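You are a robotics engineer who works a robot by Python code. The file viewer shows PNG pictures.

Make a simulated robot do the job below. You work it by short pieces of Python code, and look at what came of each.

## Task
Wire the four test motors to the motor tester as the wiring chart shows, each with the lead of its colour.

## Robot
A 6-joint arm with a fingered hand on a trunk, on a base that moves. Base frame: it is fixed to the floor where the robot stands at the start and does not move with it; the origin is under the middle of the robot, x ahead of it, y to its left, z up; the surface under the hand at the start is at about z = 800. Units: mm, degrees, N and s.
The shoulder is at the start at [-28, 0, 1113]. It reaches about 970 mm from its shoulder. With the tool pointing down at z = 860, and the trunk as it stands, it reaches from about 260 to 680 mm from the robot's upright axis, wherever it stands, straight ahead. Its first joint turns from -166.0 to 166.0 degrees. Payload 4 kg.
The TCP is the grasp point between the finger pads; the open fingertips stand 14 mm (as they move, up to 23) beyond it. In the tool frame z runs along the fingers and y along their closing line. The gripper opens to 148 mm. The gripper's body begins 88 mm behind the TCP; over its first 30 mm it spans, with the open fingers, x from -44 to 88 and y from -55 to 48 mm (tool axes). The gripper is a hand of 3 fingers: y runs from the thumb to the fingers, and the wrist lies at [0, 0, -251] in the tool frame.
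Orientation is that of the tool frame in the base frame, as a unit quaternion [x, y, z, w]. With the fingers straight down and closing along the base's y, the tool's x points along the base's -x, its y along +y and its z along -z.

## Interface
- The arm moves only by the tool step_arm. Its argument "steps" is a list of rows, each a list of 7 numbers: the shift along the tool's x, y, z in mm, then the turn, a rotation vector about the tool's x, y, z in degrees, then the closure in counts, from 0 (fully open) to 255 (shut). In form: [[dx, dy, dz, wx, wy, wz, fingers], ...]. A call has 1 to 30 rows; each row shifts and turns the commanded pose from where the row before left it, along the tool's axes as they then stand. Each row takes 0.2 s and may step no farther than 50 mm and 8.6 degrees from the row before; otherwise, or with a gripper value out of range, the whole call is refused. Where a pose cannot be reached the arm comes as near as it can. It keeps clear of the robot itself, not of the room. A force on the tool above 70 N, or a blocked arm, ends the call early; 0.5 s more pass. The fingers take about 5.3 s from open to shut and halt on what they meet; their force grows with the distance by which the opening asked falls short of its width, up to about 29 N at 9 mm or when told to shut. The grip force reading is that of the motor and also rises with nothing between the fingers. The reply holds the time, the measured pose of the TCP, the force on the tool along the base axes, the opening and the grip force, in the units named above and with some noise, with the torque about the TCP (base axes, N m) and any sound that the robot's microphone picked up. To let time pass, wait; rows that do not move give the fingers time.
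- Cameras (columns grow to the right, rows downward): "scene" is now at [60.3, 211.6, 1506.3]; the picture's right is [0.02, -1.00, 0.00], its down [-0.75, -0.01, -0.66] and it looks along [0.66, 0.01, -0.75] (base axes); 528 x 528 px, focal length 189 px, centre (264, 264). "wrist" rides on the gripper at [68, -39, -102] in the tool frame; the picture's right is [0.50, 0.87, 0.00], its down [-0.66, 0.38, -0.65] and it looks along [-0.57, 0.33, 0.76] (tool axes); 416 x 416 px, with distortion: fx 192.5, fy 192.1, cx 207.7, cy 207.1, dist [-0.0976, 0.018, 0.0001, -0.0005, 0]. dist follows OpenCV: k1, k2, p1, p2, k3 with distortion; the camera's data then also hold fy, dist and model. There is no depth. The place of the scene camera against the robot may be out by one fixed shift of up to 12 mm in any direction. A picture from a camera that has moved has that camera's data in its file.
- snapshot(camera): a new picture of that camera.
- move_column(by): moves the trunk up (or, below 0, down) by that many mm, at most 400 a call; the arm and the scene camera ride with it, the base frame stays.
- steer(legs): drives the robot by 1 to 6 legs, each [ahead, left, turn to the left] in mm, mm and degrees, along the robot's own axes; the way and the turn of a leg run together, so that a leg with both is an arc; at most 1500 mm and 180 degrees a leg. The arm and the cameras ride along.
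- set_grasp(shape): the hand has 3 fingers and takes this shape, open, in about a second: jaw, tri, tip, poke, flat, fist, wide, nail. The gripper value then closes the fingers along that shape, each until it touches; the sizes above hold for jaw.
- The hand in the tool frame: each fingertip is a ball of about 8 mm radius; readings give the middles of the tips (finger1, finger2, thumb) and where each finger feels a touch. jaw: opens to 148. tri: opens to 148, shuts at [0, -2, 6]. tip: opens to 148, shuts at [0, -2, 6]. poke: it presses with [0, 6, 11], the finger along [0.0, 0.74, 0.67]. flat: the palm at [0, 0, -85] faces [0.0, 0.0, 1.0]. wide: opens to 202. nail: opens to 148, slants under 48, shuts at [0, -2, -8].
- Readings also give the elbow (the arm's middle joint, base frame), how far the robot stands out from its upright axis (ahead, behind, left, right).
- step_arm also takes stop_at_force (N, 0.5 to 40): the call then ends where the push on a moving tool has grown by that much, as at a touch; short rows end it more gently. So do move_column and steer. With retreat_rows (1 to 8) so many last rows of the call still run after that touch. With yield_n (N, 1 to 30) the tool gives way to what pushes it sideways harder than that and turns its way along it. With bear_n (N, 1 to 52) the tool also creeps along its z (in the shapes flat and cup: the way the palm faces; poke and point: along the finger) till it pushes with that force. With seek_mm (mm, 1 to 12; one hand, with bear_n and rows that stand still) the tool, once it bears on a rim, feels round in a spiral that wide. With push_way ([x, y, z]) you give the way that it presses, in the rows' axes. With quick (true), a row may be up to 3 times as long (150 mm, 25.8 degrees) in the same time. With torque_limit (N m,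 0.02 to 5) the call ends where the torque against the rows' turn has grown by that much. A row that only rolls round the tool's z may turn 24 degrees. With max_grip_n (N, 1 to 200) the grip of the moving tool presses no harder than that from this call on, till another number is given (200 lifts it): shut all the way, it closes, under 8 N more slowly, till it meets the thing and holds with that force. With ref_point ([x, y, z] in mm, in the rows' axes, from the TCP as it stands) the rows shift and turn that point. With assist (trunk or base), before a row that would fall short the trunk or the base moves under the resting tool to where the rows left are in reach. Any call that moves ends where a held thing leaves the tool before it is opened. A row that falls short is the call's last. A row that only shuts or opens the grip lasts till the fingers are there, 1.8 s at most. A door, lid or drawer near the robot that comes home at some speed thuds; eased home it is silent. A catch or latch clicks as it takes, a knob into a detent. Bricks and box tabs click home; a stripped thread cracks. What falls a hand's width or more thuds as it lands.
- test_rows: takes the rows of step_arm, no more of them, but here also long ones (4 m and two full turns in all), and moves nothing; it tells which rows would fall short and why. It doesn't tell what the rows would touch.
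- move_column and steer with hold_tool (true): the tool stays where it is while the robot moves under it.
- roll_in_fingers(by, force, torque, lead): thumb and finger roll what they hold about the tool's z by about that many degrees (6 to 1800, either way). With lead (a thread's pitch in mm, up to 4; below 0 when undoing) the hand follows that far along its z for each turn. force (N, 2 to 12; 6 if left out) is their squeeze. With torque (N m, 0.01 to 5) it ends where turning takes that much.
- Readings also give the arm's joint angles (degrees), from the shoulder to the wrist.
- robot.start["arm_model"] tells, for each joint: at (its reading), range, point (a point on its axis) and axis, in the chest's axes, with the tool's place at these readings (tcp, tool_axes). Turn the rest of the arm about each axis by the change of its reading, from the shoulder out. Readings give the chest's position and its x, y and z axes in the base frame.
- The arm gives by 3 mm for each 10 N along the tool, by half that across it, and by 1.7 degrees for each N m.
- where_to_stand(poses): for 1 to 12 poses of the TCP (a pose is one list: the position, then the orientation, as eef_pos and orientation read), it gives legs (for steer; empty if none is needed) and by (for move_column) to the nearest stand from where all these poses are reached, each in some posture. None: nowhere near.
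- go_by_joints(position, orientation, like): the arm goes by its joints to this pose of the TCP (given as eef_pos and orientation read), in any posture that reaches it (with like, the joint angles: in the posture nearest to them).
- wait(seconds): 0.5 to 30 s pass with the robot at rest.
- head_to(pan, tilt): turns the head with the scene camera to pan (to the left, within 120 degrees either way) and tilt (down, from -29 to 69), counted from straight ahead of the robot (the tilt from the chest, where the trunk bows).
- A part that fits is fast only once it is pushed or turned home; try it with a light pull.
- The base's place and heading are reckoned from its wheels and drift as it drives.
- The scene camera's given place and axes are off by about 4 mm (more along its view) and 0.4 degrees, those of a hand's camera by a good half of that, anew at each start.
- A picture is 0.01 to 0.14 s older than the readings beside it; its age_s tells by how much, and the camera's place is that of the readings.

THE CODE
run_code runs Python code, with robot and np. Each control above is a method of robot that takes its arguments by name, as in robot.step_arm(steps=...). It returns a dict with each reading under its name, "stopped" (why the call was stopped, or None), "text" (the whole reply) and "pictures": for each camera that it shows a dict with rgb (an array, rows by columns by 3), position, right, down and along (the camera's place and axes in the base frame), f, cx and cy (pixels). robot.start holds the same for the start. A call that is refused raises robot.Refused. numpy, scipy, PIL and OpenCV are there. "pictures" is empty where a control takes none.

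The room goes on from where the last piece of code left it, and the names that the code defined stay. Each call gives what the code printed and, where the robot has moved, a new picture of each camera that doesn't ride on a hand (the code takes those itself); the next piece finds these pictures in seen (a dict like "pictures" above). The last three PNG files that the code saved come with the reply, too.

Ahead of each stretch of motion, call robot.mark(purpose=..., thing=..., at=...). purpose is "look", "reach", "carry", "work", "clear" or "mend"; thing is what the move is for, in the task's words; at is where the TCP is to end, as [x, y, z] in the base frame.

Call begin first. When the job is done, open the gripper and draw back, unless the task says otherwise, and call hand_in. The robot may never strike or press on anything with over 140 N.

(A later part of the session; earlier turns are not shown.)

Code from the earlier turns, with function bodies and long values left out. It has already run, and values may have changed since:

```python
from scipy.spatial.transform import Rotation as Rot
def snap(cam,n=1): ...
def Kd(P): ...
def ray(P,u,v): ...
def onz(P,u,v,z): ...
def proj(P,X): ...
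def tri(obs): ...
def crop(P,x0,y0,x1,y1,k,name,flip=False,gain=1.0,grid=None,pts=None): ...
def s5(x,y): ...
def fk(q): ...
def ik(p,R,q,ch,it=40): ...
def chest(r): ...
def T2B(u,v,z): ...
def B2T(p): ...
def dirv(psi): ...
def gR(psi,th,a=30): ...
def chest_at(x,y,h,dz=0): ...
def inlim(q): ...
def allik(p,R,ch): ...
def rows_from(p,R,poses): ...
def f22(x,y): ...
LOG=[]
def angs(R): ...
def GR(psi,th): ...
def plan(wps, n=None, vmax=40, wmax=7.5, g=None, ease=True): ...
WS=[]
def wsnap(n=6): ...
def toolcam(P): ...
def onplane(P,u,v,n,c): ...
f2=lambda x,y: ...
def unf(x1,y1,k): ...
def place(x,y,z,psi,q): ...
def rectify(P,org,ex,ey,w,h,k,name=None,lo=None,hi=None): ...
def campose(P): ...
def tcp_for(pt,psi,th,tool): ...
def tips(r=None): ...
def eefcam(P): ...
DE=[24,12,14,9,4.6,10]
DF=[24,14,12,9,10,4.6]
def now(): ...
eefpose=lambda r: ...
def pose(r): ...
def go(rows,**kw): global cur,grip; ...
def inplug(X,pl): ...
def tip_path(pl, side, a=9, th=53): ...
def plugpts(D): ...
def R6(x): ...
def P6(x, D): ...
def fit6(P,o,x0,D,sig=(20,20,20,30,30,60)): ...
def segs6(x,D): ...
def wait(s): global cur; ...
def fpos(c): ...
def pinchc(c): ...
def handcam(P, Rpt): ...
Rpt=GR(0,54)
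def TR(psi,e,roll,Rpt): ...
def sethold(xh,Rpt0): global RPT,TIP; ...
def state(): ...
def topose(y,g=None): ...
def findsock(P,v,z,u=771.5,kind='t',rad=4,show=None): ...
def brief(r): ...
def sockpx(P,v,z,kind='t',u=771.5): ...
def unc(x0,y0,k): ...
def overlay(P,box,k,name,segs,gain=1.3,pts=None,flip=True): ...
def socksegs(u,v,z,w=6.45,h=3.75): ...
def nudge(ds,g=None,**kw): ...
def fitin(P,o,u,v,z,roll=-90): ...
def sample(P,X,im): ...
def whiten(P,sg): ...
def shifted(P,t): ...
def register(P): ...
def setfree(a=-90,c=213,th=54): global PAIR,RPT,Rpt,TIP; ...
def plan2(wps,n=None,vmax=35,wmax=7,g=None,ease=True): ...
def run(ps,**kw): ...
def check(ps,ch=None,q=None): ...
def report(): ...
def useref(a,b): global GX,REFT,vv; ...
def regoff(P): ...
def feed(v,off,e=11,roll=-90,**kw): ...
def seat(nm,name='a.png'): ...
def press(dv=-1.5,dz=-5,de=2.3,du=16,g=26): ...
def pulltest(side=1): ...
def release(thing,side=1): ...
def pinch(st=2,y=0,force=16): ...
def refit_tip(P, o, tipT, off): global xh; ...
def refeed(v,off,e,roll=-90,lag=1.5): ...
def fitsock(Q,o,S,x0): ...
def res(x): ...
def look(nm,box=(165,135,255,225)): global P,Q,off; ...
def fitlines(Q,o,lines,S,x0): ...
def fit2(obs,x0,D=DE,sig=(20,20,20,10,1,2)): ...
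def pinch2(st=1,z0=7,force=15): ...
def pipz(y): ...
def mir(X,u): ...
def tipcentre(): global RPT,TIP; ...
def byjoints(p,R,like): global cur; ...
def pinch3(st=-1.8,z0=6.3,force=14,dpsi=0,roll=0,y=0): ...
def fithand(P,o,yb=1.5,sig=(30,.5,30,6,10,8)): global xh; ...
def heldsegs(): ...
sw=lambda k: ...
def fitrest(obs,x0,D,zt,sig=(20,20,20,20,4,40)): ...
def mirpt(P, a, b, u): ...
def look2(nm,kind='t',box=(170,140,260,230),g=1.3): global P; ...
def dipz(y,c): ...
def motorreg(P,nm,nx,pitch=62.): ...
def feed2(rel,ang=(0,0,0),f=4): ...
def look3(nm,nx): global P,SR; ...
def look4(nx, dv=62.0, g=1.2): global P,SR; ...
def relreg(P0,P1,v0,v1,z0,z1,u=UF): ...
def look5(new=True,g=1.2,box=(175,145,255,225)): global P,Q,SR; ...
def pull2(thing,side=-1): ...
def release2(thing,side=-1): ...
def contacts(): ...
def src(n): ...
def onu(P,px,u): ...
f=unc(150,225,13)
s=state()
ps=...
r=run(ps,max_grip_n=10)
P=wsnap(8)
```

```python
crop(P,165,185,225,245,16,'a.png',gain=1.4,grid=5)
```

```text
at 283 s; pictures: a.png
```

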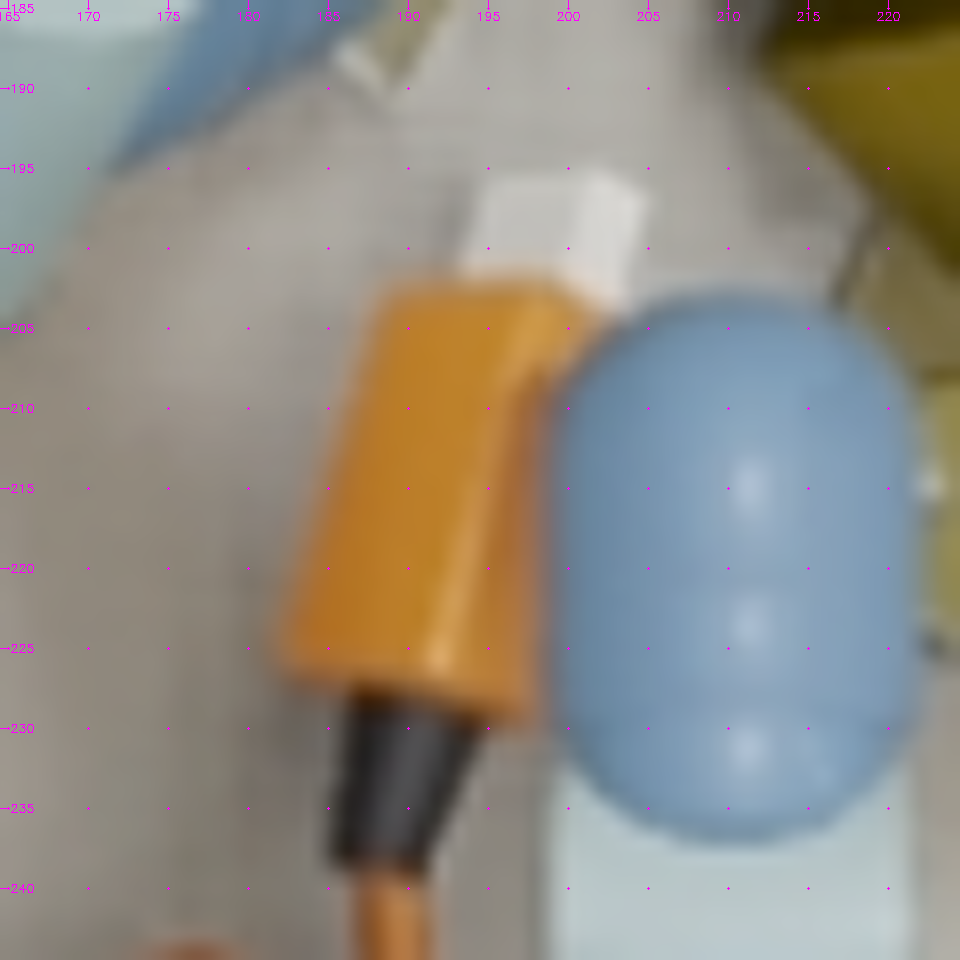

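```python
f=unc(165,185,16);f0=unc(150,225,13)
o={'tFL':f(538,270),'tRL':f(433,672),'bRL':f(265,680),'bFL':f(385,283),'mL':f(598,165),'mR':f(652,192),'nL':f(482,175),'rel':f(378,872)}
o0={'tRL':f0(405,440),'tRR':f0(550,520),'bRL':f0(266,467),'rel':f0(358,652)}
x=fitrest([(P,o)],np.r_[T2B(723,238,805),24,0,0],DE,798,sig=(20,20,20,20,8,40))
x2=fit2([(P,o),(WS[-2],o0)],np.r_[T2B(723,238,805),24,0,0],DE,sig=(20,20,20,20,8,40))
overlay(P,(165,185,225,245),16,'a.png',segs6(x,DE),flip=False)
print([B2T(onz(P,*(np.array(q)/2-.25),801)).round() for q in [(380,490),(385,540),(392,590),(355,492),(365,540),(383,630),(330,520),(300,575),(262,605),(112,585),(70,520),(20,400)]])
```

```text
fit [718.71 233.3  805.9 ] [24.87  1.59  1.92] maxres 0.6784931433674615
fit [723.13 231.85 798.42] [16.88  4.68  1.35] sd [0.51 0.56 1.05 0.65 0.88 1.25] maxres 4.663618153686485
[array([707., 223., 801.]), array([689., 207., 801.]), array([670., 189., 801.]), array([700., 235., 801.]), array([684., 218., 801.]), array([652., 184., 801.]), array([684., 240., 801.]), array([659., 240., 801.]), array([644., 249., 801.]), array([633., 298., 801.]), array([645., 319., 801.]), array([667., 347., 801.])]
at 283 s; pictures: a.png
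```

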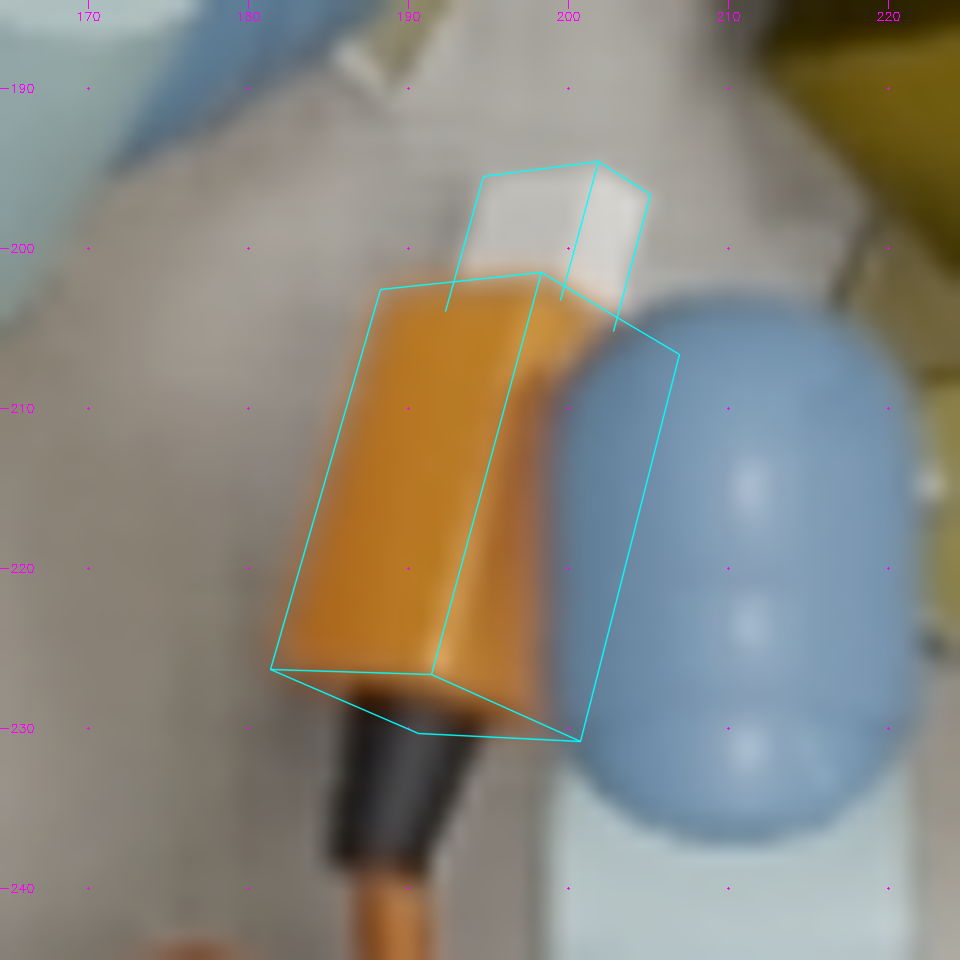

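```python
for i,r in enumerate(LOG):
    if r['finger_force']>1.5:
        T=np.array(r['fingertips']);t=r.get('touch') or [None]*3
        d=[np.array([.866,.5]),np.array([-.866,.5]),np.array([0,-1])]
        print(i,r['time_s'],'gap',r['finger_gap'],'g',r['finger_force'],'r',[round(float(T[k,:2]@d[k]),1) for k in range(3)],'lat',[round(float(d[k][0]*T[k,1]-d[k][1]*T[k,0]),1) for k in range(3)],'z',T[:,2].tolist(),''.join('x' if q else '-' for q in t),'F',B2T(r.get('mean force') or r['force']).round())
```

```text
18 41.1 gap 20.0 g 13.9 r [11.5, 10.0, 7.4] lat [-3.2, 4.1, -0.1] z [1.7, 3.4, -0.2] xxx F [-0.  0.  0.]
19 43.6 gap 19.4 g 14.5 r [11.5, 11.2, 7.4] lat [-3.2, 3.4, -0.1] z [1.7, 2.3, -0.2] xxx F [-0.  0. -1.]
20 49.5 gap 18.9 g 14.2 r [11.2, 11.2, 7.8] lat [-2.4, 3.4, -0.6] z [3.2, 2.3, 1.4] xxx F [ 0. -0. -1.]
21 51.2 gap 19.1 g 14.2 r [11.2, 11.2, 7.8] lat [-2.4, 3.4, -0.2] z [3.2, 2.3, 1.1] xxx F [0. 0. 0.]
22 52.5 gap 19.8 g 13.9 r [11.6, 11.2, 7.8] lat [-2.2, 3.4, -0.2] z [2.2, 2.3, 1.1] xxx F [ 0. -1. -0.]
23 54.7 gap 19.2 g 13.7 r [10.9, 11.2, 7.1] lat [-3.1, 3.4, 0.0] z [2.1, 2.3, 0.7] xxx F [-3.  1.  0.]
24 56.1 gap 19.5 g 13.9 r [11.9, 12.3, 6.9] lat [-2.7, 3.2, -0.1] z [1.8, 3.0, 0.2] xxx F [-11.   2.   2.]
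25 57.6 gap 20.4 g 20.2 r [11.9, 11.4, 4.8] lat [-2.7, 2.6, -0.3] z [1.8, 2.5, -1.1] xxx F [-15.   4.   4.]
26 59.1 gap 19.4 g 19.7 r [11.9, 11.4, 5.0] lat [-2.7, 2.6, 0.6] z [1.8, 2.5, 0.4] xxx F [-2.  2.  2.]
27 60.2 gap 19.1 g 20.2 r [11.0, 11.4, 5.0] lat [-2.7, 2.6, 0.6] z [2.0, 2.5, 0.4] xxx F [1. 0. 1.]
28 61.6 gap 19.0 g 20.6 r [11.0, 10.0, 7.2] lat [-2.7, 3.7, -0.7] z [2.0, 2.2, 0.1] xxx F [ 5. -0.  1.]
29 62.8 gap 20.9 g 25.9 r [11.0, 10.0, 3.2] lat [-1.3, 3.7, -0.1] z [1.7, 2.2, -3.0] xxx F [-17.   5.   1.]
30 63.9 gap 19.5 g 25.9 r [10.8, 9.7, 5.0] lat [-3.6, 4.3, 0.4] z [1.7, 2.4, -1.5] xxx F [4. 2. 1.]
36 77.0 gap 16.9 g 16.0 r [10.7, 12.0, 7.0] lat [-3.7, 3.1, 0.3] z [3.4, 3.3, 1.5] xxx F [-0.  0. -0.]
37 83.5 gap 15.2 g 16.4 r [10.7, 12.0, 7.0] lat [-3.7, 3.1, 0.3] z [3.4, 3.3, 1.5] xxx F [-0. -1.  0.]
38 85.3 gap 15.2 g 16.1 r [10.7, 12.0, 7.0] lat [-3.7, 3.1, 0.3] z [3.4, 3.3, 1.5] xxx F [ 0. -0. -0.]
39 89.2 gap 15.2 g 16.5 r [10.7, 12.0, 7.0] lat [-3.7, 3.1, 0.3] z [3.4, 3.3, 1.5] xxx F [ 1. -0. -1.]
40 90.9 gap 15.0 g 15.6 r [10.7, 12.7, 5.5] lat [-3.7, 2.5, 0.2] z [3.4, 2.8, 1.1] xxx F [-5. -1. -1.]
41 92.7 gap 16.5 g 25.4 r [10.2, 11.7, 1.9] lat [-5.4, 2.7, -0.1] z [3.3, 2.3, -1.6] xxx F [-19.   4.   1.]
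42 93.8 gap 15.8 g 28.7 r [9.5, 12.2, -0.4] lat [-2.2, 2.2, -0.2] z [3.5, 3.0, -1.5] xxx F [-27.   0.   3.]
43 94.7 gap 15.6 g 28.8 r [9.8, 11.2, 2.2] lat [-4.5, 2.9, -0.3] z [3.3, 2.3, -2.2] xxx F [-2.  2.  3.]
47 98.9 gap 14.8 g 25.9 r [11.1, 10.7, 6.6] lat [-2.8, 3.4, -0.9] z [4.5, 4.5, 1.3] xxx F [-0. -0.  0.]
48 100.4 gap 15.1 g 25.8 r [9.9, 10.7, 2.9] lat [-3.4, 3.4, 0.5] z [3.9, 4.5, -1.5] xxx F [-17.   1.   2.]
49 101.3 gap 15.2 g 29.0 r [10.1, 10.4, 1.7] lat [-2.3, 3.4, -0.3] z [3.8, 3.4, -2.5] xxx F [-19.   3.   4.]
50 102.5 gap 14.1 g 29.3 r [9.7, 10.5, 3.4] lat [-4.6, 4.6, -0.3] z [4.0, 3.6, -0.8] xxx F [3. 0. 2.]
55 114.9 gap 3.7 g 10.8 r [12.3, 12.5, 6.2] lat [-1.2, 1.7, 0.1] z [5.9, 6.5, 5.3] xxx F [ 0. -0.  1.]
56 116.2 gap 3.3 g 21.0 r [12.3, 12.1, 4.4] lat [-1.2, 1.4, 0.0] z [5.9, 6.4, 4.2] xxx F [1. 0. 0.]
57 122.3 gap 2.9 g 18.0 r [12.3, 12.1, 4.4] lat [-1.2, 1.4, 0.0] z [5.9, 6.4, 4.2] xxx F [0. 0. 1.]
58 124.0 gap 2.9 g 17.9 r [12.3, 12.1, 4.4] lat [-1.2, 1.4, 0.0] z [5.9, 6.4, 4.2] xxx F [-0.  0.  1.]
59 126.0 gap 2.9 g 17.7 r [12.3, 12.1, 3.4] lat [-1.2, 1.4, -0.5] z [5.9, 6.4, 4.9] xxx F [-3. -0. -1.]
60 127.7 gap 2.8 g 18.0 r [12.3, 12.1, 3.4] lat [-1.2, 1.4, -0.5] z [5.9, 6.4, 4.9] xxx F [-5.  0.  1.]
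61 129.6 gap 2.6 g 4.7 r [11.0, 4.3, -5.1] lat [-0.2, 9.8, 0.2] z [4.3, 3.2, -1.0] x-- F [-18.   8.   3.]
64 134.2 gap 19.2 g 10.0 r [13.5, 14.1, 13.6] lat [-0.6, 0.0, -0.5] z [3.1, 3.7, 4.3] xxx F [-1.  0. -0.]
65 135.7 gap 18.5 g 11.7 r [13.2, 14.1, 12.2] lat [-0.5, 0.0, 0.3] z [4.0, 3.7, 3.0] xxx F [-1. -1. -0.]
66 137.4 gap 18.6 g 23.8 r [12.5, 12.3, 4.2] lat [3.4, 3.1, -0.3] z [3.6, 2.3, -0.8] xxx F [-16.   2.   1.]
67 140.1 gap 12.4 g 4.5 r [11.1, 9.3, 8.7] lat [-1.1, 1.2, 0.3] z [3.7, 3.7, 3.3] xx- F [-1. -1.  1.]
68 141.9 gap 12.3 g 5.0 r [11.5, 10.9, 7.5] lat [-0.2, 0.5, 0.0] z [4.1, 3.6, 2.8] xx- F [-5. -1.  0.]
70 145.8 gap 21.7 g 5.0 r [12.9, 14.6, 15.1] lat [-1.0, 0.0, 0.2] z [4.4, 4.3, 4.5] xxx F [-1.  0. -0.]
71 147.1 gap 17.8 g 13.2 r [12.2, 14.9, 11.4] lat [-0.7, 0.3, -0.3] z [4.0, 3.6, 2.8] xxx F [-4. -1. -1.]
72 149.2 gap 18.1 g 29.3 r [13.1, 12.1, 5.4] lat [3.7, 3.5, 0.3] z [3.0, 2.8, -0.1] xxx F [-17.   5.   1.]
73 150.5 gap 17.3 g 29.1 r [11.2, 10.7, 5.5] lat [-0.7, 4.5, 0.4] z [3.1, 2.7, -0.1] xxx F [2. 4. 2.]
78 162.2 gap 20.0 g 15.2 r [11.8, 9.6, 8.8] lat [-2.4, 3.0, 0.1] z [3.1, 2.5, 0.5] xxx F [-0.  0.  0.]
79 168.4 gap 19.7 g 16.8 r [11.8, 10.6, 8.8] lat [-2.4, 3.2, 0.1] z [3.1, 2.4, 0.5] xxx F [1. 0. 1.]
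80 170.2 gap 20.0 g 16.5 r [13.0, 10.6, 8.3] lat [-2.5, 3.2, 0.2] z [2.3, 2.4, 0.9] xxx F [-4. -1.  0.]
81 171.5 gap 20.9 g 16.6 r [13.0, 10.7, 6.6] lat [-2.5, 2.8, -0.2] z [2.3, 2.9, 0.2] xxx F [-10.  -1.   3.]
82 173.4 gap 19.5 g 29.0 r [10.9, 7.7, 1.0] lat [-1.7, 9.1, -0.1] z [0.9, 0.7, -3.9] xxx F [-15.   5.   6.]
91 193.6 gap 19.8 g 12.0 r [4.7, 14.6, 13.6] lat [0.2, -1.4, 0.7] z [0.4, 4.7, 3.8] xxx F [-0. -0.  3.]
94 198.4 gap 20.8 g 7.6 r [10.1, 16.8, 13.3] lat [0.3, -1.4, 0.0] z [1.8, 5.0, 4.4] -xx F [ 0. -0.  2.]
95 201.7 gap 18.1 g 4.4 r [10.1, 16.8, 15.8] lat [-0.9, 0.5, 0.0] z [2.5, 5.0, 5.2] -xx F [ 1.  1. -1.]
96 203.6 gap 16.7 g 6.4 r [7.4, 16.2, 13.8] lat [0.0, -1.1, -0.5] z [2.0, 5.1, 4.6] -xx F [-2. -1.  1.]
97 204.9 gap 16.4 g 26.3 r [2.3, 15.4, 11.6] lat [-0.4, -1.6, -1.0] z [-1.1, 5.2, 4.2] xxx F [-6. -1.  2.]
98 206.7 gap 16.8 g 29.0 r [0.1, 13.6, 11.6] lat [1.2, -3.1, -1.0] z [-2.3, 3.7, 4.2] xxx F [-19.  -1.   5.]
99 208.3 gap 2.7 g 29.1 r [-18.0, -2.6, 5.2] lat [-1.4, -6.7, -0.2] z [-15.9, -4.2, 1.2] x-x F [-11.   8.   5.]
107 223.3 gap 20.0 g 15.0 r [7.4, 10.8, 13.7] lat [-0.9, -1.6, 0.0] z [1.0, 2.9, 4.4] xxx F [-0.  0.  5.]
108 224.6 gap 19.7 g 10.8 r [5.7, 12.4, 14.7] lat [-0.1, 0.8, 0.1] z [0.1, 2.7, 3.3] xxx F [1. 0. 0.]
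109 230.1 gap 20.2 g 15.6 r [6.8, 12.4, 14.2] lat [-0.2, 1.5, 0.7] z [1.0, 2.4, 3.9] xxx F [ 0.  0. -0.]
110 231.8 gap 19.6 g 14.7 r [6.8, 11.1, 14.2] lat [-0.2, 0.9, 0.7] z [1.0, 2.8, 3.9] xxx F [-1. -0.  0.]
111 233.3 gap 20.1 g 15.4 r [6.8, 11.8, 14.2] lat [-0.2, 0.8, 0.7] z [1.0, 2.9, 3.9] xxx F [-6. -1.  2.]
112 234.8 gap 20.2 g 5.5 r [9.1, 12.5, 16.2] lat [0.0, -0.6, 0.3] z [2.3, 3.0, 3.9] -xx F [-3. -0.  1.]
113 236.3 gap 20.4 g 25.8 r [4.0, 12.0, 14.0] lat [-0.1, -0.2, -0.7] z [-1.2, 2.5, 3.2] xxx F [-9. -4.  4.]
114 237.8 gap 21.3 g 26.8 r [2.3, 10.5, 12.6] lat [1.7, -2.6, -0.3] z [-2.6, 1.8, 3.5] xxx F [-18.  -5.   5.]
115 239.1 gap 19.6 g 18.3 r [3.4, 10.8, 13.3] lat [0.8, -2.9, 0.4] z [-1.0, 3.3, 2.8] xxx F [2. 0. 3.]
120 250.4 gap 16.5 g 9.9 r [3.6, 13.1, 15.1] lat [0.2, -2.3, -0.5] z [0.3, 3.4, 5.2] -xx F [-0.  1.  2.]
121 252.7 gap 14.7 g 7.8 r [5.0, 12.4, 15.1] lat [0.0, -4.9, -0.5] z [0.0, 4.6, 5.2] -xx F [-0.  1.  2.]
123 256.2 gap 18.3 g 6.2 r [7.3, 14.2, 15.6] lat [-0.1, -2.3, 0.2] z [1.9, 3.9, 5.7] -xx F [-0.  0.  0.]
126 262.0 gap 20.5 g 9.2 r [7.2, 13.5, 15.3] lat [-0.3, -4.6, -0.1] z [0.2, 2.8, 4.1] xxx F [ 0. -0. -0.]
127 266.1 gap 18.1 g 7.5 r [7.6, 13.7, 15.0] lat [0.4, -2.7, -0.1] z [2.9, 4.1, 5.0] xxx F [-0. -0. -0.]
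128 268.2 gap 18.5 g 9.8 r [6.4, 13.5, 15.0] lat [-0.0, -3.3, -0.1] z [0.1, 4.3, 5.0] xxx F [-0. -0.  0.]
129 268.9 gap 18.9 g 10.0 r [6.4, 12.8, 15.0] lat [-0.0, -3.4, -0.1] z [0.1, 2.9, 5.0] xxx F [-6.  0.  2.]
130 269.9 gap 19.6 g 25.7 r [6.0, 12.3, 13.7] lat [0.7, -5.3, -0.5] z [0.5, 3.9, 3.1] xxx F [-12.  -1.   6.]
at 283 s; pictures: none, as the robot has not moved
```

```python
DH=DE;pl=np.r_[T2B(718.7,233.3,798),25];setfree(30,210)
a=B2T(place(*pl,(0,0,15)))
wps=[[722,241,833,20,-1,1],[a[0],a[1]+.5,822,24.5,0,0],[*a,25,0,0]]
ps=plan2(wps,g=206,vmax=12,wmax=5);check(ps)
robot.mark(purpose='mend',thing='orange lead, dropped plug',at=ps[-1][0].tolist())
r=run(ps);report();print(r['fingertips'])
P=wsnap(8);crop(P,160,150,230,220,14,'a.png',gain=1.4,grid=5);crop(P,0,0,416,416,2,'b.png',gain=1.2)
```

```text
n 7 qmin [-16.  40. 133.   2. -61.  60.] qmax [ -3.  42. 136.  30. -59.  64.] dq 7.0 step 10.7 4.77
t 284.3 state [719.34 231.64 813.31  25.25   0.08   0.07] F [0.02 0.1  0.1 ] M [0.01 0.02 0.05] gap 27.2 0.1 stop None []
tips [[20.2, -1.9, 42.0], [-0.5, -20.3, 15.2], [0.0, 16.9, 14.8]] F [0.  0.1 0.1]
[[19.6, 11.5, 6.2], [-18.9, 10.5, 5.2], [-0.2, -21.7, 6.0]]
at 284 s; pictures: scene, a.png, b.png
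```

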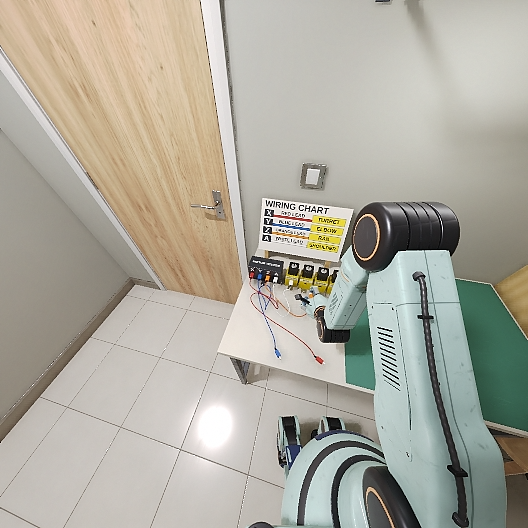

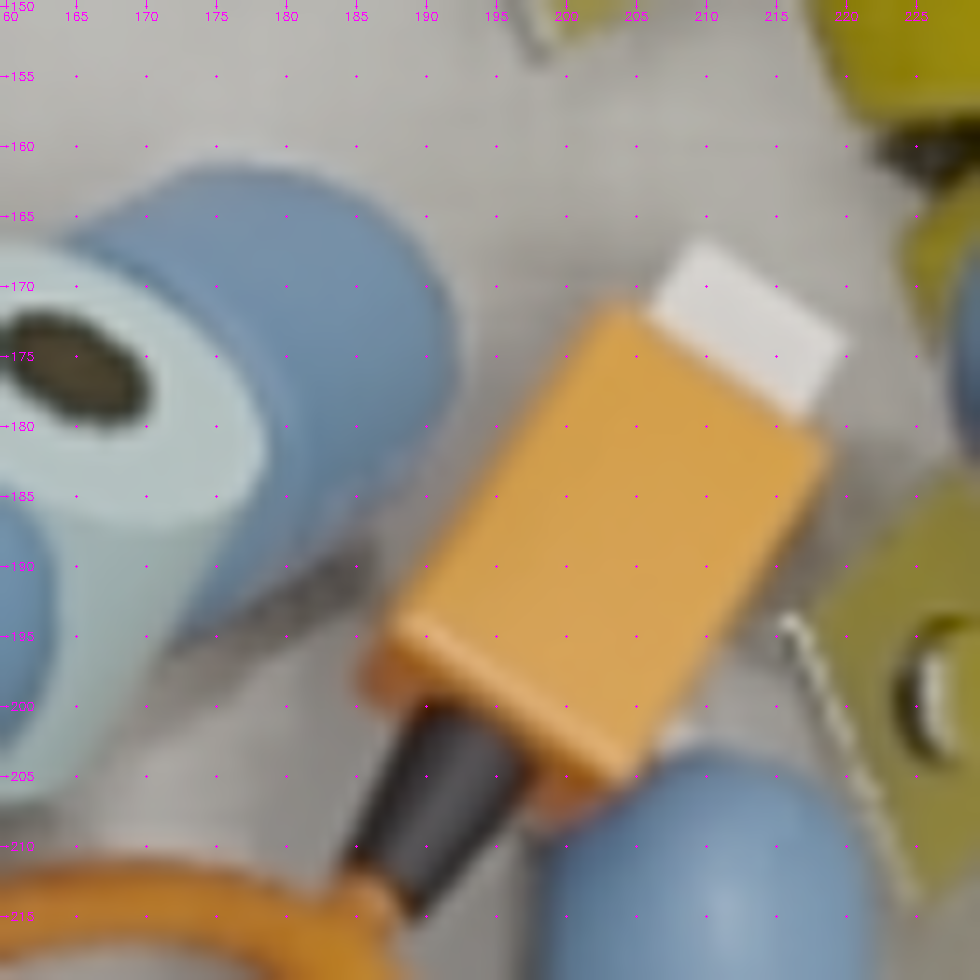

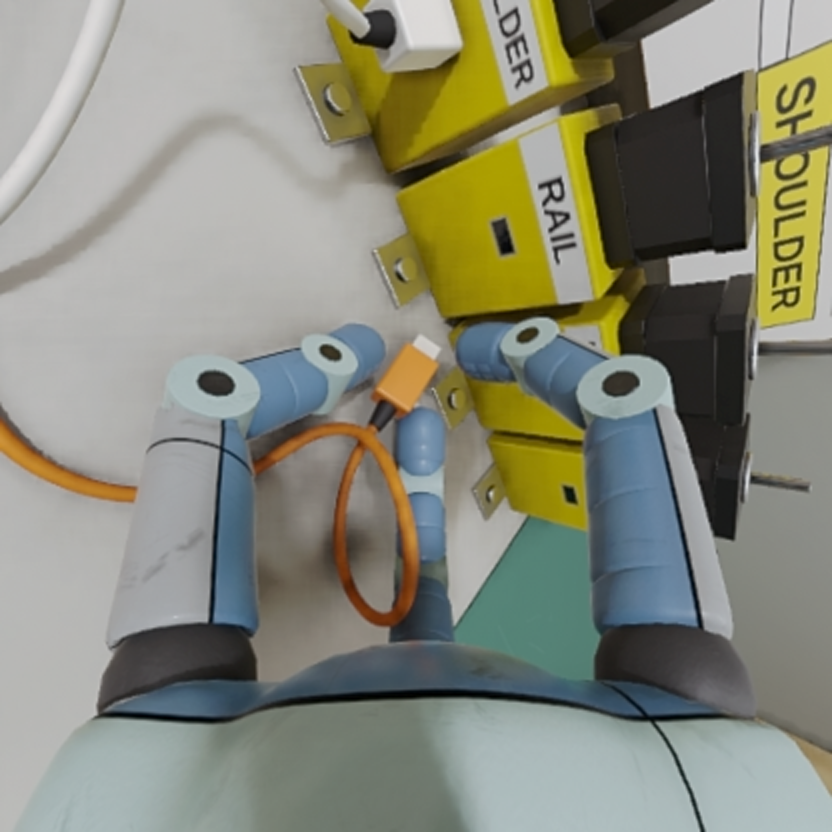

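```python
P=wsnap(8);f=unc(160,150,14)
o={'tFL':f(618,297),'tFR':f(838,447),'tRL':f(388,628),'tRR':f(618,792),'bRL':f(348,690),'mL':f(700,235),'mR':f(852,340),'rel':f(372,897)}
x=fitrest([(P,o)],np.r_[T2B(719,233,805),24,0,-30],DF,798,sig=(20,20,20,20,20,40))
x2=fit2([(P,o)],np.r_[T2B(719,233,805),24,0,-30],DF,sig=(20,20,20,20,20,40))
overlay(P,(160,150,230,220),14,'a.png',segs6(x,DF),flip=False)
crop(P,110,170,240,330,6,'b.png',gain=1.4,grid=10)
```

```text
fit [720.39 225.62 806.84] [ 28.68  -0.66 -31.35] maxres 0.6530772928270778
fit [719.52 226.24 808.08] [ 28.11   0.17 -31.37] sd [0.96 0.44 1.2  0.76 1.   1.4 ] maxres 0.7258915644839021
at 284 s; pictures: a.png, b.png
```

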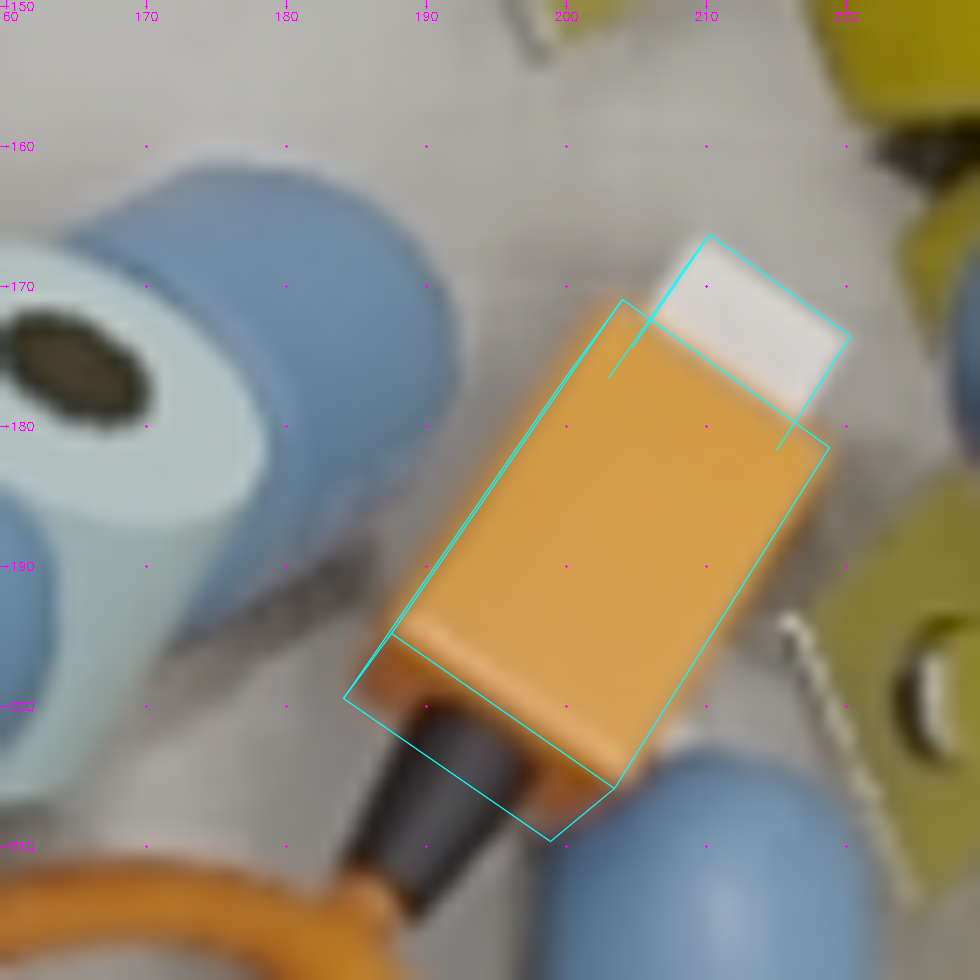

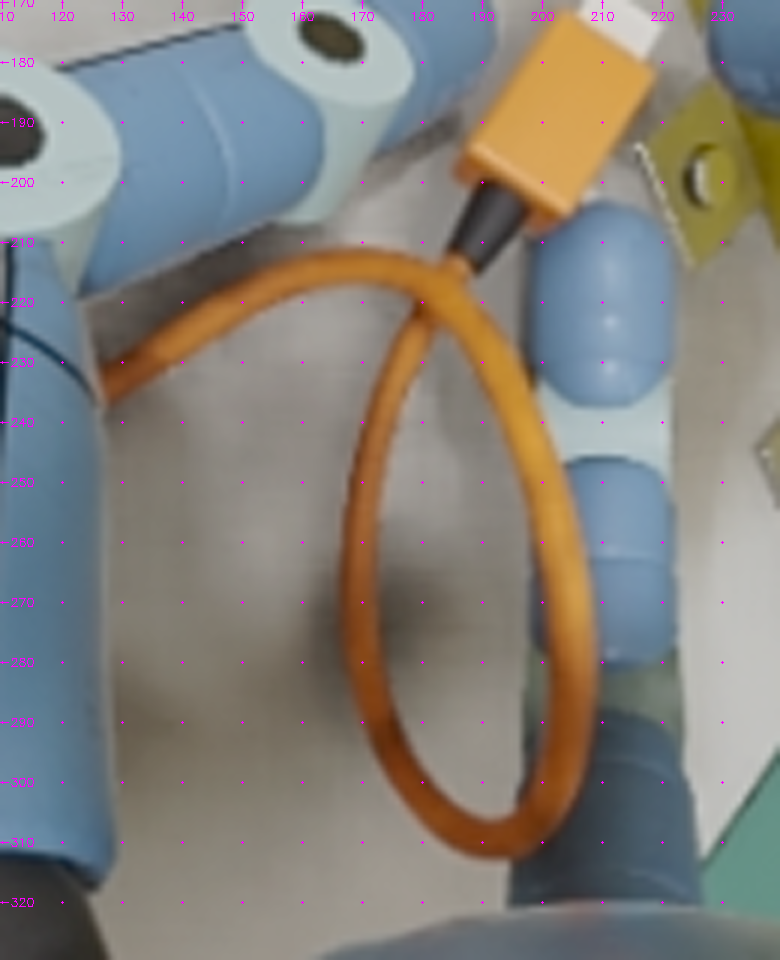

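```python
for i in (94,95,97,107,109,113):
    p,R=pose(LOG[i]);print(i,Rot.from_matrix(R@Rpt.T).as_euler('ZYX',degrees=True),[B2T(t).round(1).tolist() for t in tips(LOG[i])])
pl=np.r_[T2B(720.4,225.6,798),28.5]
a=B2T(place(*pl,(0,2.3,10.8)))
s=state()
ps=[topose(s+(np.r_[a,26,0,0]-s)*np.array(w),206) for w in [(.5,.5,.3,.5,1,1),(.9,.9,.7,1,1,1),(1,1,1,1,1,1)]];check(ps)
r=run(ps);report();print(r['fingertips'])
P=wsnap(8);crop(P,160,150,230,220,14,'a.png',gain=1.4,grid=5);crop(P,110,150,260,330,5,'b.png',gain=1.4,grid=10)
```

```text
94 [69.6   0.07 -6.78] [[611.5, 491.8, 823.4], [621.6, 476.4, 809.4], [599.0, 490.6, 807.0]]
95 [12.16 -4.71  0.16] [[742.1, 502.8, 859.1], [734.4, 487.6, 841.6], [735.0, 515.6, 842.4]]
97 [13.3  -6.6  -1.91] [[745.9, 502.8, 856.1], [747.5, 488.0, 846.0], [746.0, 511.6, 845.4]]
107 [-63.7    3.86   7.17] [[720.5, 98.0, 825.1], [709.6, 101.3, 813.8], [731.0, 107.3, 813.4]]
109 [ 5.67  9.68 89.73] [[733.6, 312.3, 847.8], [726.1, 325.5, 838.9], [731.7, 325.1, 860.9]]
113 [ 6.1  11.94 90.15] [[746.1, 311.2, 839.5], [742.2, 321.7, 829.7], [746.6, 323.1, 851.6]]
n 3 qmin [ -2.  43. 135.  -0. -61.  60.] qmax [ -1.  43. 135.   1. -60.  60.] dq 1.0 step 2.4 0.39
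t 285.1 state [718.42 227.55 809.06  25.73   0.1    0.09] F [-0.22  0.87  0.5 ] M [0.   0.01 0.  ] gap 27.2 0.0 stop None []
tips [[18.5, 1.3, 37.7], [-3.1, -16.0, 10.9], [-0.6, 21.1, 10.6]] F [0.  0.9 0.5]
  touch 2 [ 3.3 20.   0.8] rel [ 3.8 -1.1 -9.8]
[[19.6, 11.5, 6.2], [-18.9, 10.5, 5.2], [-0.2, -21.7, 6.0]]
at 285 s; pictures: scene, a.png, b.png
```

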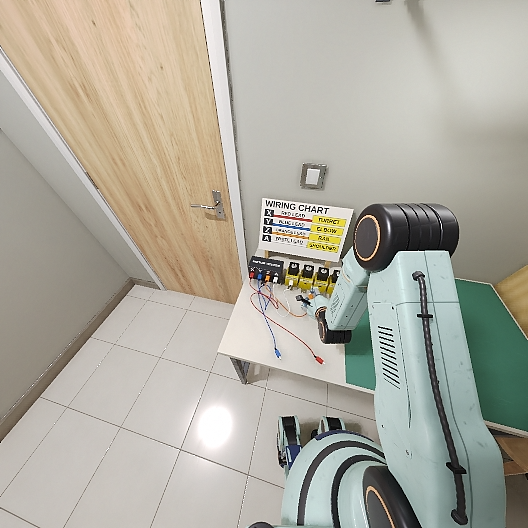

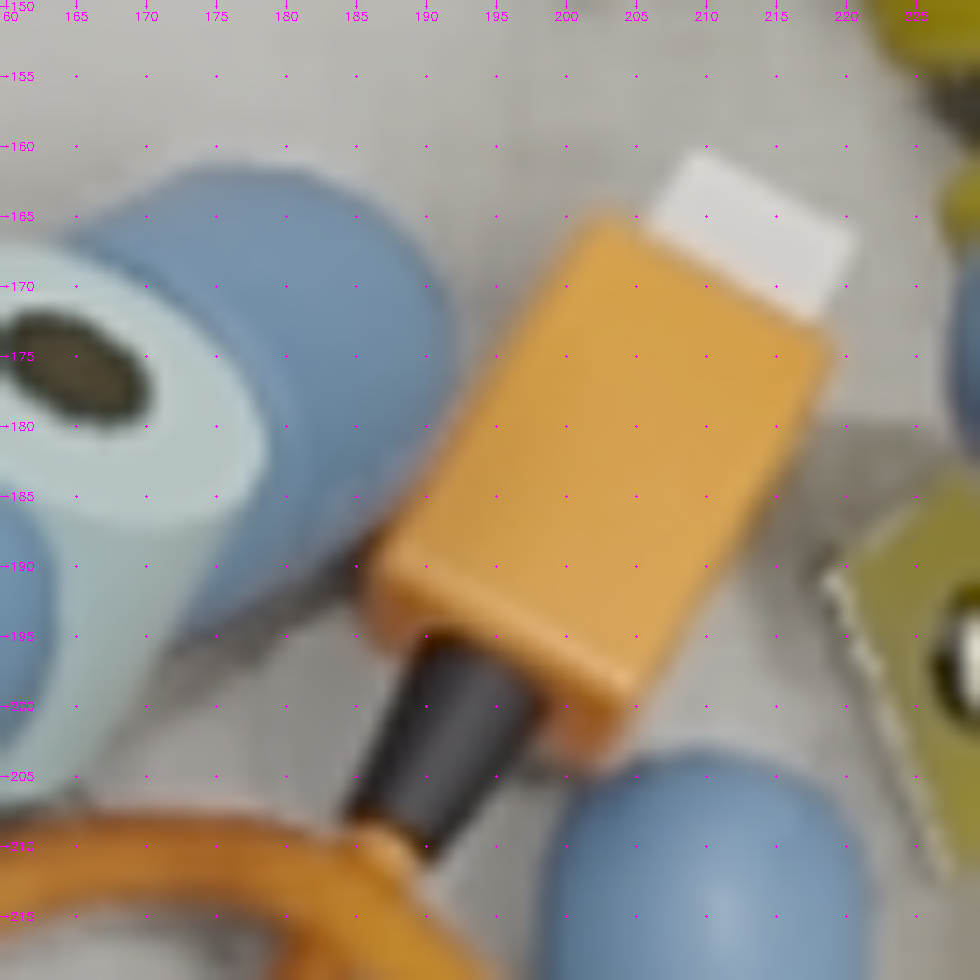

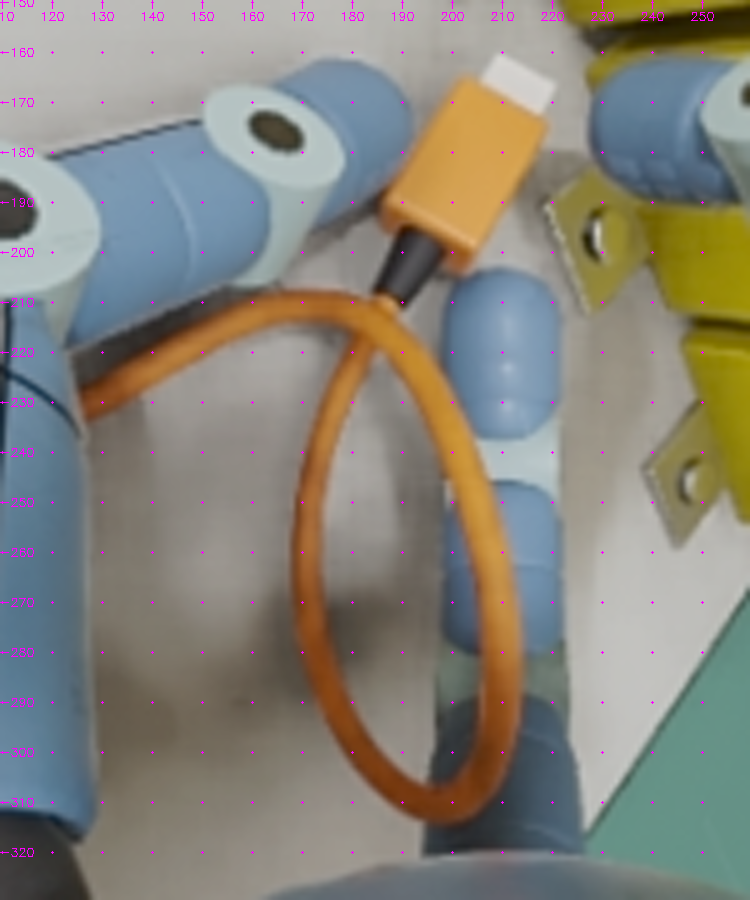

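```python
o0=dict(o);P0=WS[-2]
o={'tFL':f(598,205),'tFR':f(842,338),'tRL':f(368,562),'tRR':f(628,710),'bRL':f(358,628),'bRR':f(597,778),'mL':f(694,146),'mR':f(863,235),'rel':f(385,838)}
x=fitrest([(P,o)],np.r_[T2B(719,233,805),24,0,-30],DF,798.8,sig=(20,20,20,20,20,40))
x2=fit2([(P,o)],np.r_[T2B(719,233,805),24,0,-30],DF,sig=(20,20,20,20,20,40))
x3=fit2([(P,o),(P0,o0)],np.r_[T2B(719,233,805),24,0,-30],DF,sig=(20,20,20,20,20,40))
overlay(P,(160,150,230,220),14,'a.png',segs6(x,DF),flip=False,pts=proj(P,tips()))
for xx in (x,x2):
    print(inplug(tips(),np.r_[xx[:3],xx[3]]))
```

```text
fit [718.4  226.81 807.83] [ 31.49  -0.11 -39.41] maxres 1.5161347371023908
fit [718.81 226.53 807.25] [ 31.76  -0.5  -39.42] sd [0.78 0.33 0.95 0.68 0.88 1.17] maxres 1.4461853691068995
fit [719.6  226.07 807.03] [ 30.3   -0.64 -35.68] sd [0.6  0.26 0.74 0.51 0.66 0.89] maxres 2.448085367718079
[[ 20.06  -1.51  27.87]
 [ -2.42 -17.67   1.08]
 [  2.01  19.3    0.75]]
[[ 19.76  -1.2   28.44]
 [ -2.8  -17.26   1.65]
 [  1.81  19.69   1.32]]
at 285 s; pictures: a.png
```

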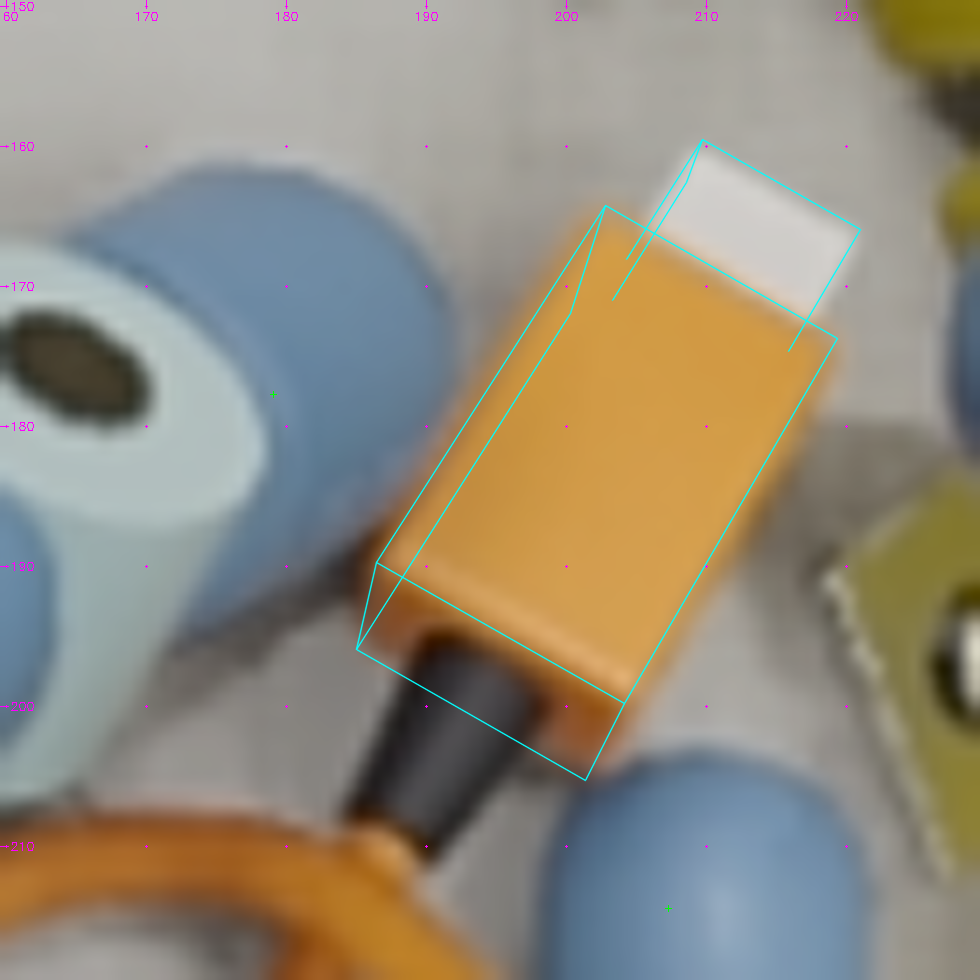

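```python
pl=np.r_[T2B(718.6,226.7,798.8),31.3]
def tp(st,ythumb,zt,psi,c=206):
    # pose that puts the thumb's middle at (st, ythumb, zt) in the plug's table frame
    R=TR(psi,0,0,RPT);return (place(*pl,(st,ythumb,zt))-R@fpos(c)[2],R,c)
ps=[tp(2.5,19.5,15,27),tp(3.5,16,20,28,210),tp(4,11.5,20.5,28.5,214),tp(4,10.5,18,28.5,214),tp(4,12.5,15,28.5,214),tp(4,15.3,12.3,28.5,214),tp(4,17.3,10.4,28.5,214)]
check(ps);r=run(ps);report();print(r['fingertips'])
P=wsnap(8);crop(P,160,150,230,220,14,'a.png',gain=1.4,grid=5);crop(P,110,150,260,330,5,'b.png',gain=1.4,grid=10)
```

```text
n 7 qmin [ -0.  41. 135.  -6. -60.  59.] qmax [  2.  43. 136.  -2. -59.  60.] dq 2.0 step 5.5 1.28
t 287.0 state [721.37 227.66 807.69  28.61   0.11  -0.1 ] F [0.69 0.36 0.7 ] M [-0.01 -0.02  0.01] gap 24.5 0.1 stop None []
tips [[21.1, -1.3, 33.3], [3.0, -17.6, 9.3], [4.5, 17.0, 8.7]] F [0.8 0.1 0.7]
[[17.0, 10.4, 6.1], [-17.2, 10.4, 6.3], [-0.3, -19.9, 6.5]]
at 287 s; pictures: scene, a.png, b.png
```

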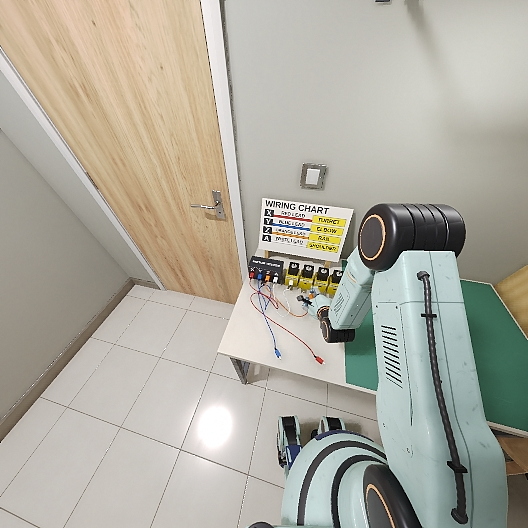

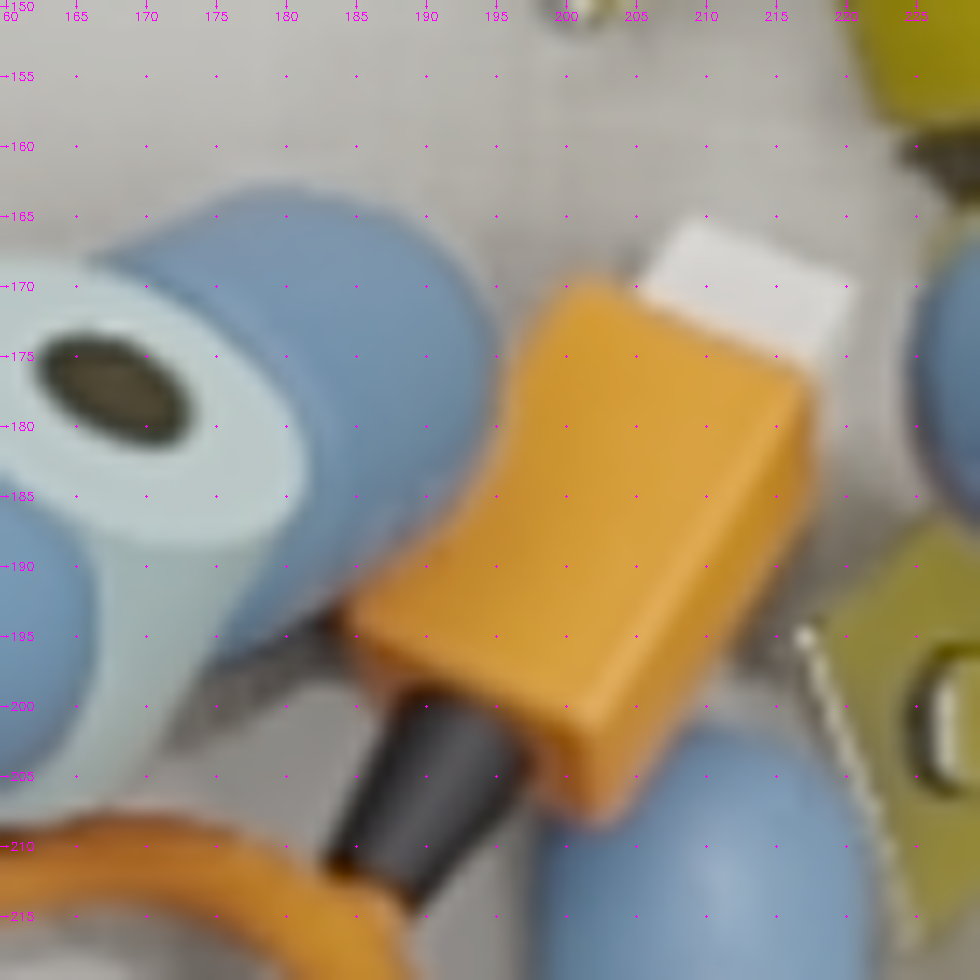

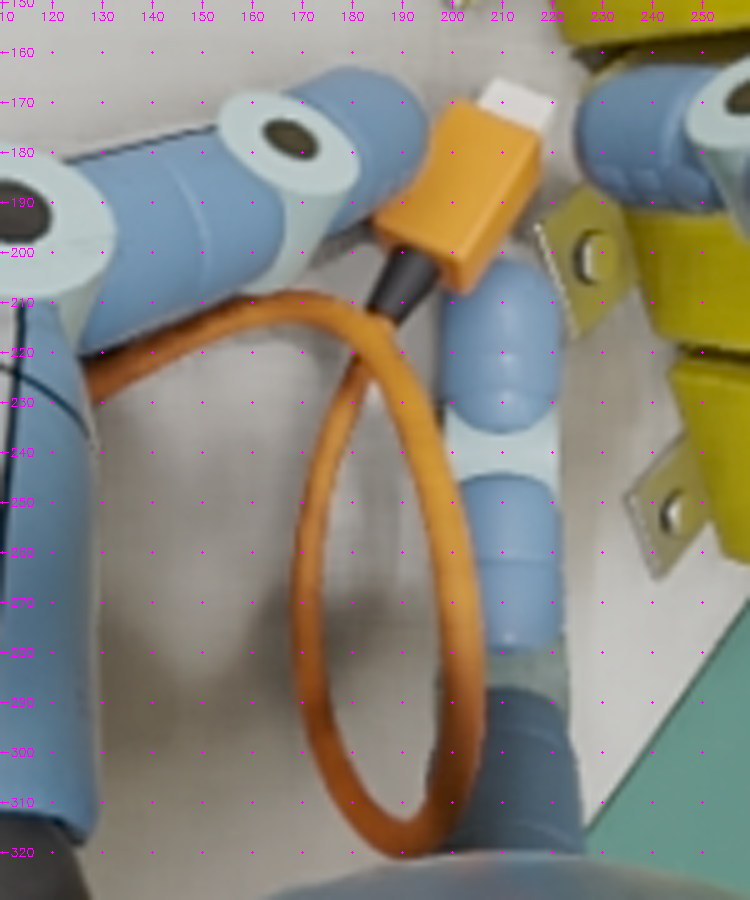

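```python
o={'bFL':f(568,268),'tFL':f(812,372),'tFR':f(822,490),'bRL':f(335,618),'tRL':f(593,730),'tRR':f(600,840),'nL':f(690,215),'mL':f(860,282),'rel':f(368,890)}
x=fitrest([(P,o)],np.r_[T2B(719,233,805),24,0,20],DE,798.5,sig=(20,20,20,20,20,40))
x2=fit2([(P,o)],np.r_[T2B(719,233,805),24,0,20],DE,sig=(20,20,20,20,20,40))
overlay(P,(160,150,230,220),14,'a.png',segs6(x,DE),flip=False,pts=proj(P,tips()))
for xx in (x,x2):
    print(inplug(tips(),np.r_[xx[:3],xx[3]]),(tips()-xx[:3])@R6(xx))
```

```text
fit [718.32 225.41 807.89] [31.87  0.6  34.03] maxres 0.6263247673484216
fit [718.44 225.34 807.74] [31.93  0.53 34.04] sd [0.88 0.35 1.06 0.65 0.87 1.14] maxres 0.6352187697351326
[[ 21.76  -0.42  24.22]
 [  3.52 -16.55   0.2 ]
 [  5.36  18.09  -0.39]] [[ 21.51  13.34  20.49]
 [  3.52 -13.58   9.46]
 [  5.36  14.8  -10.41]]
[[ 21.68  -0.33  24.37]
 [  3.42 -16.44   0.35]
 [  5.29  18.2   -0.24]] [[ 21.46  13.48  20.54]
 [  3.42 -13.41   9.52]
 [  5.29  14.97 -10.35]]
at 287 s; pictures: a.png
```

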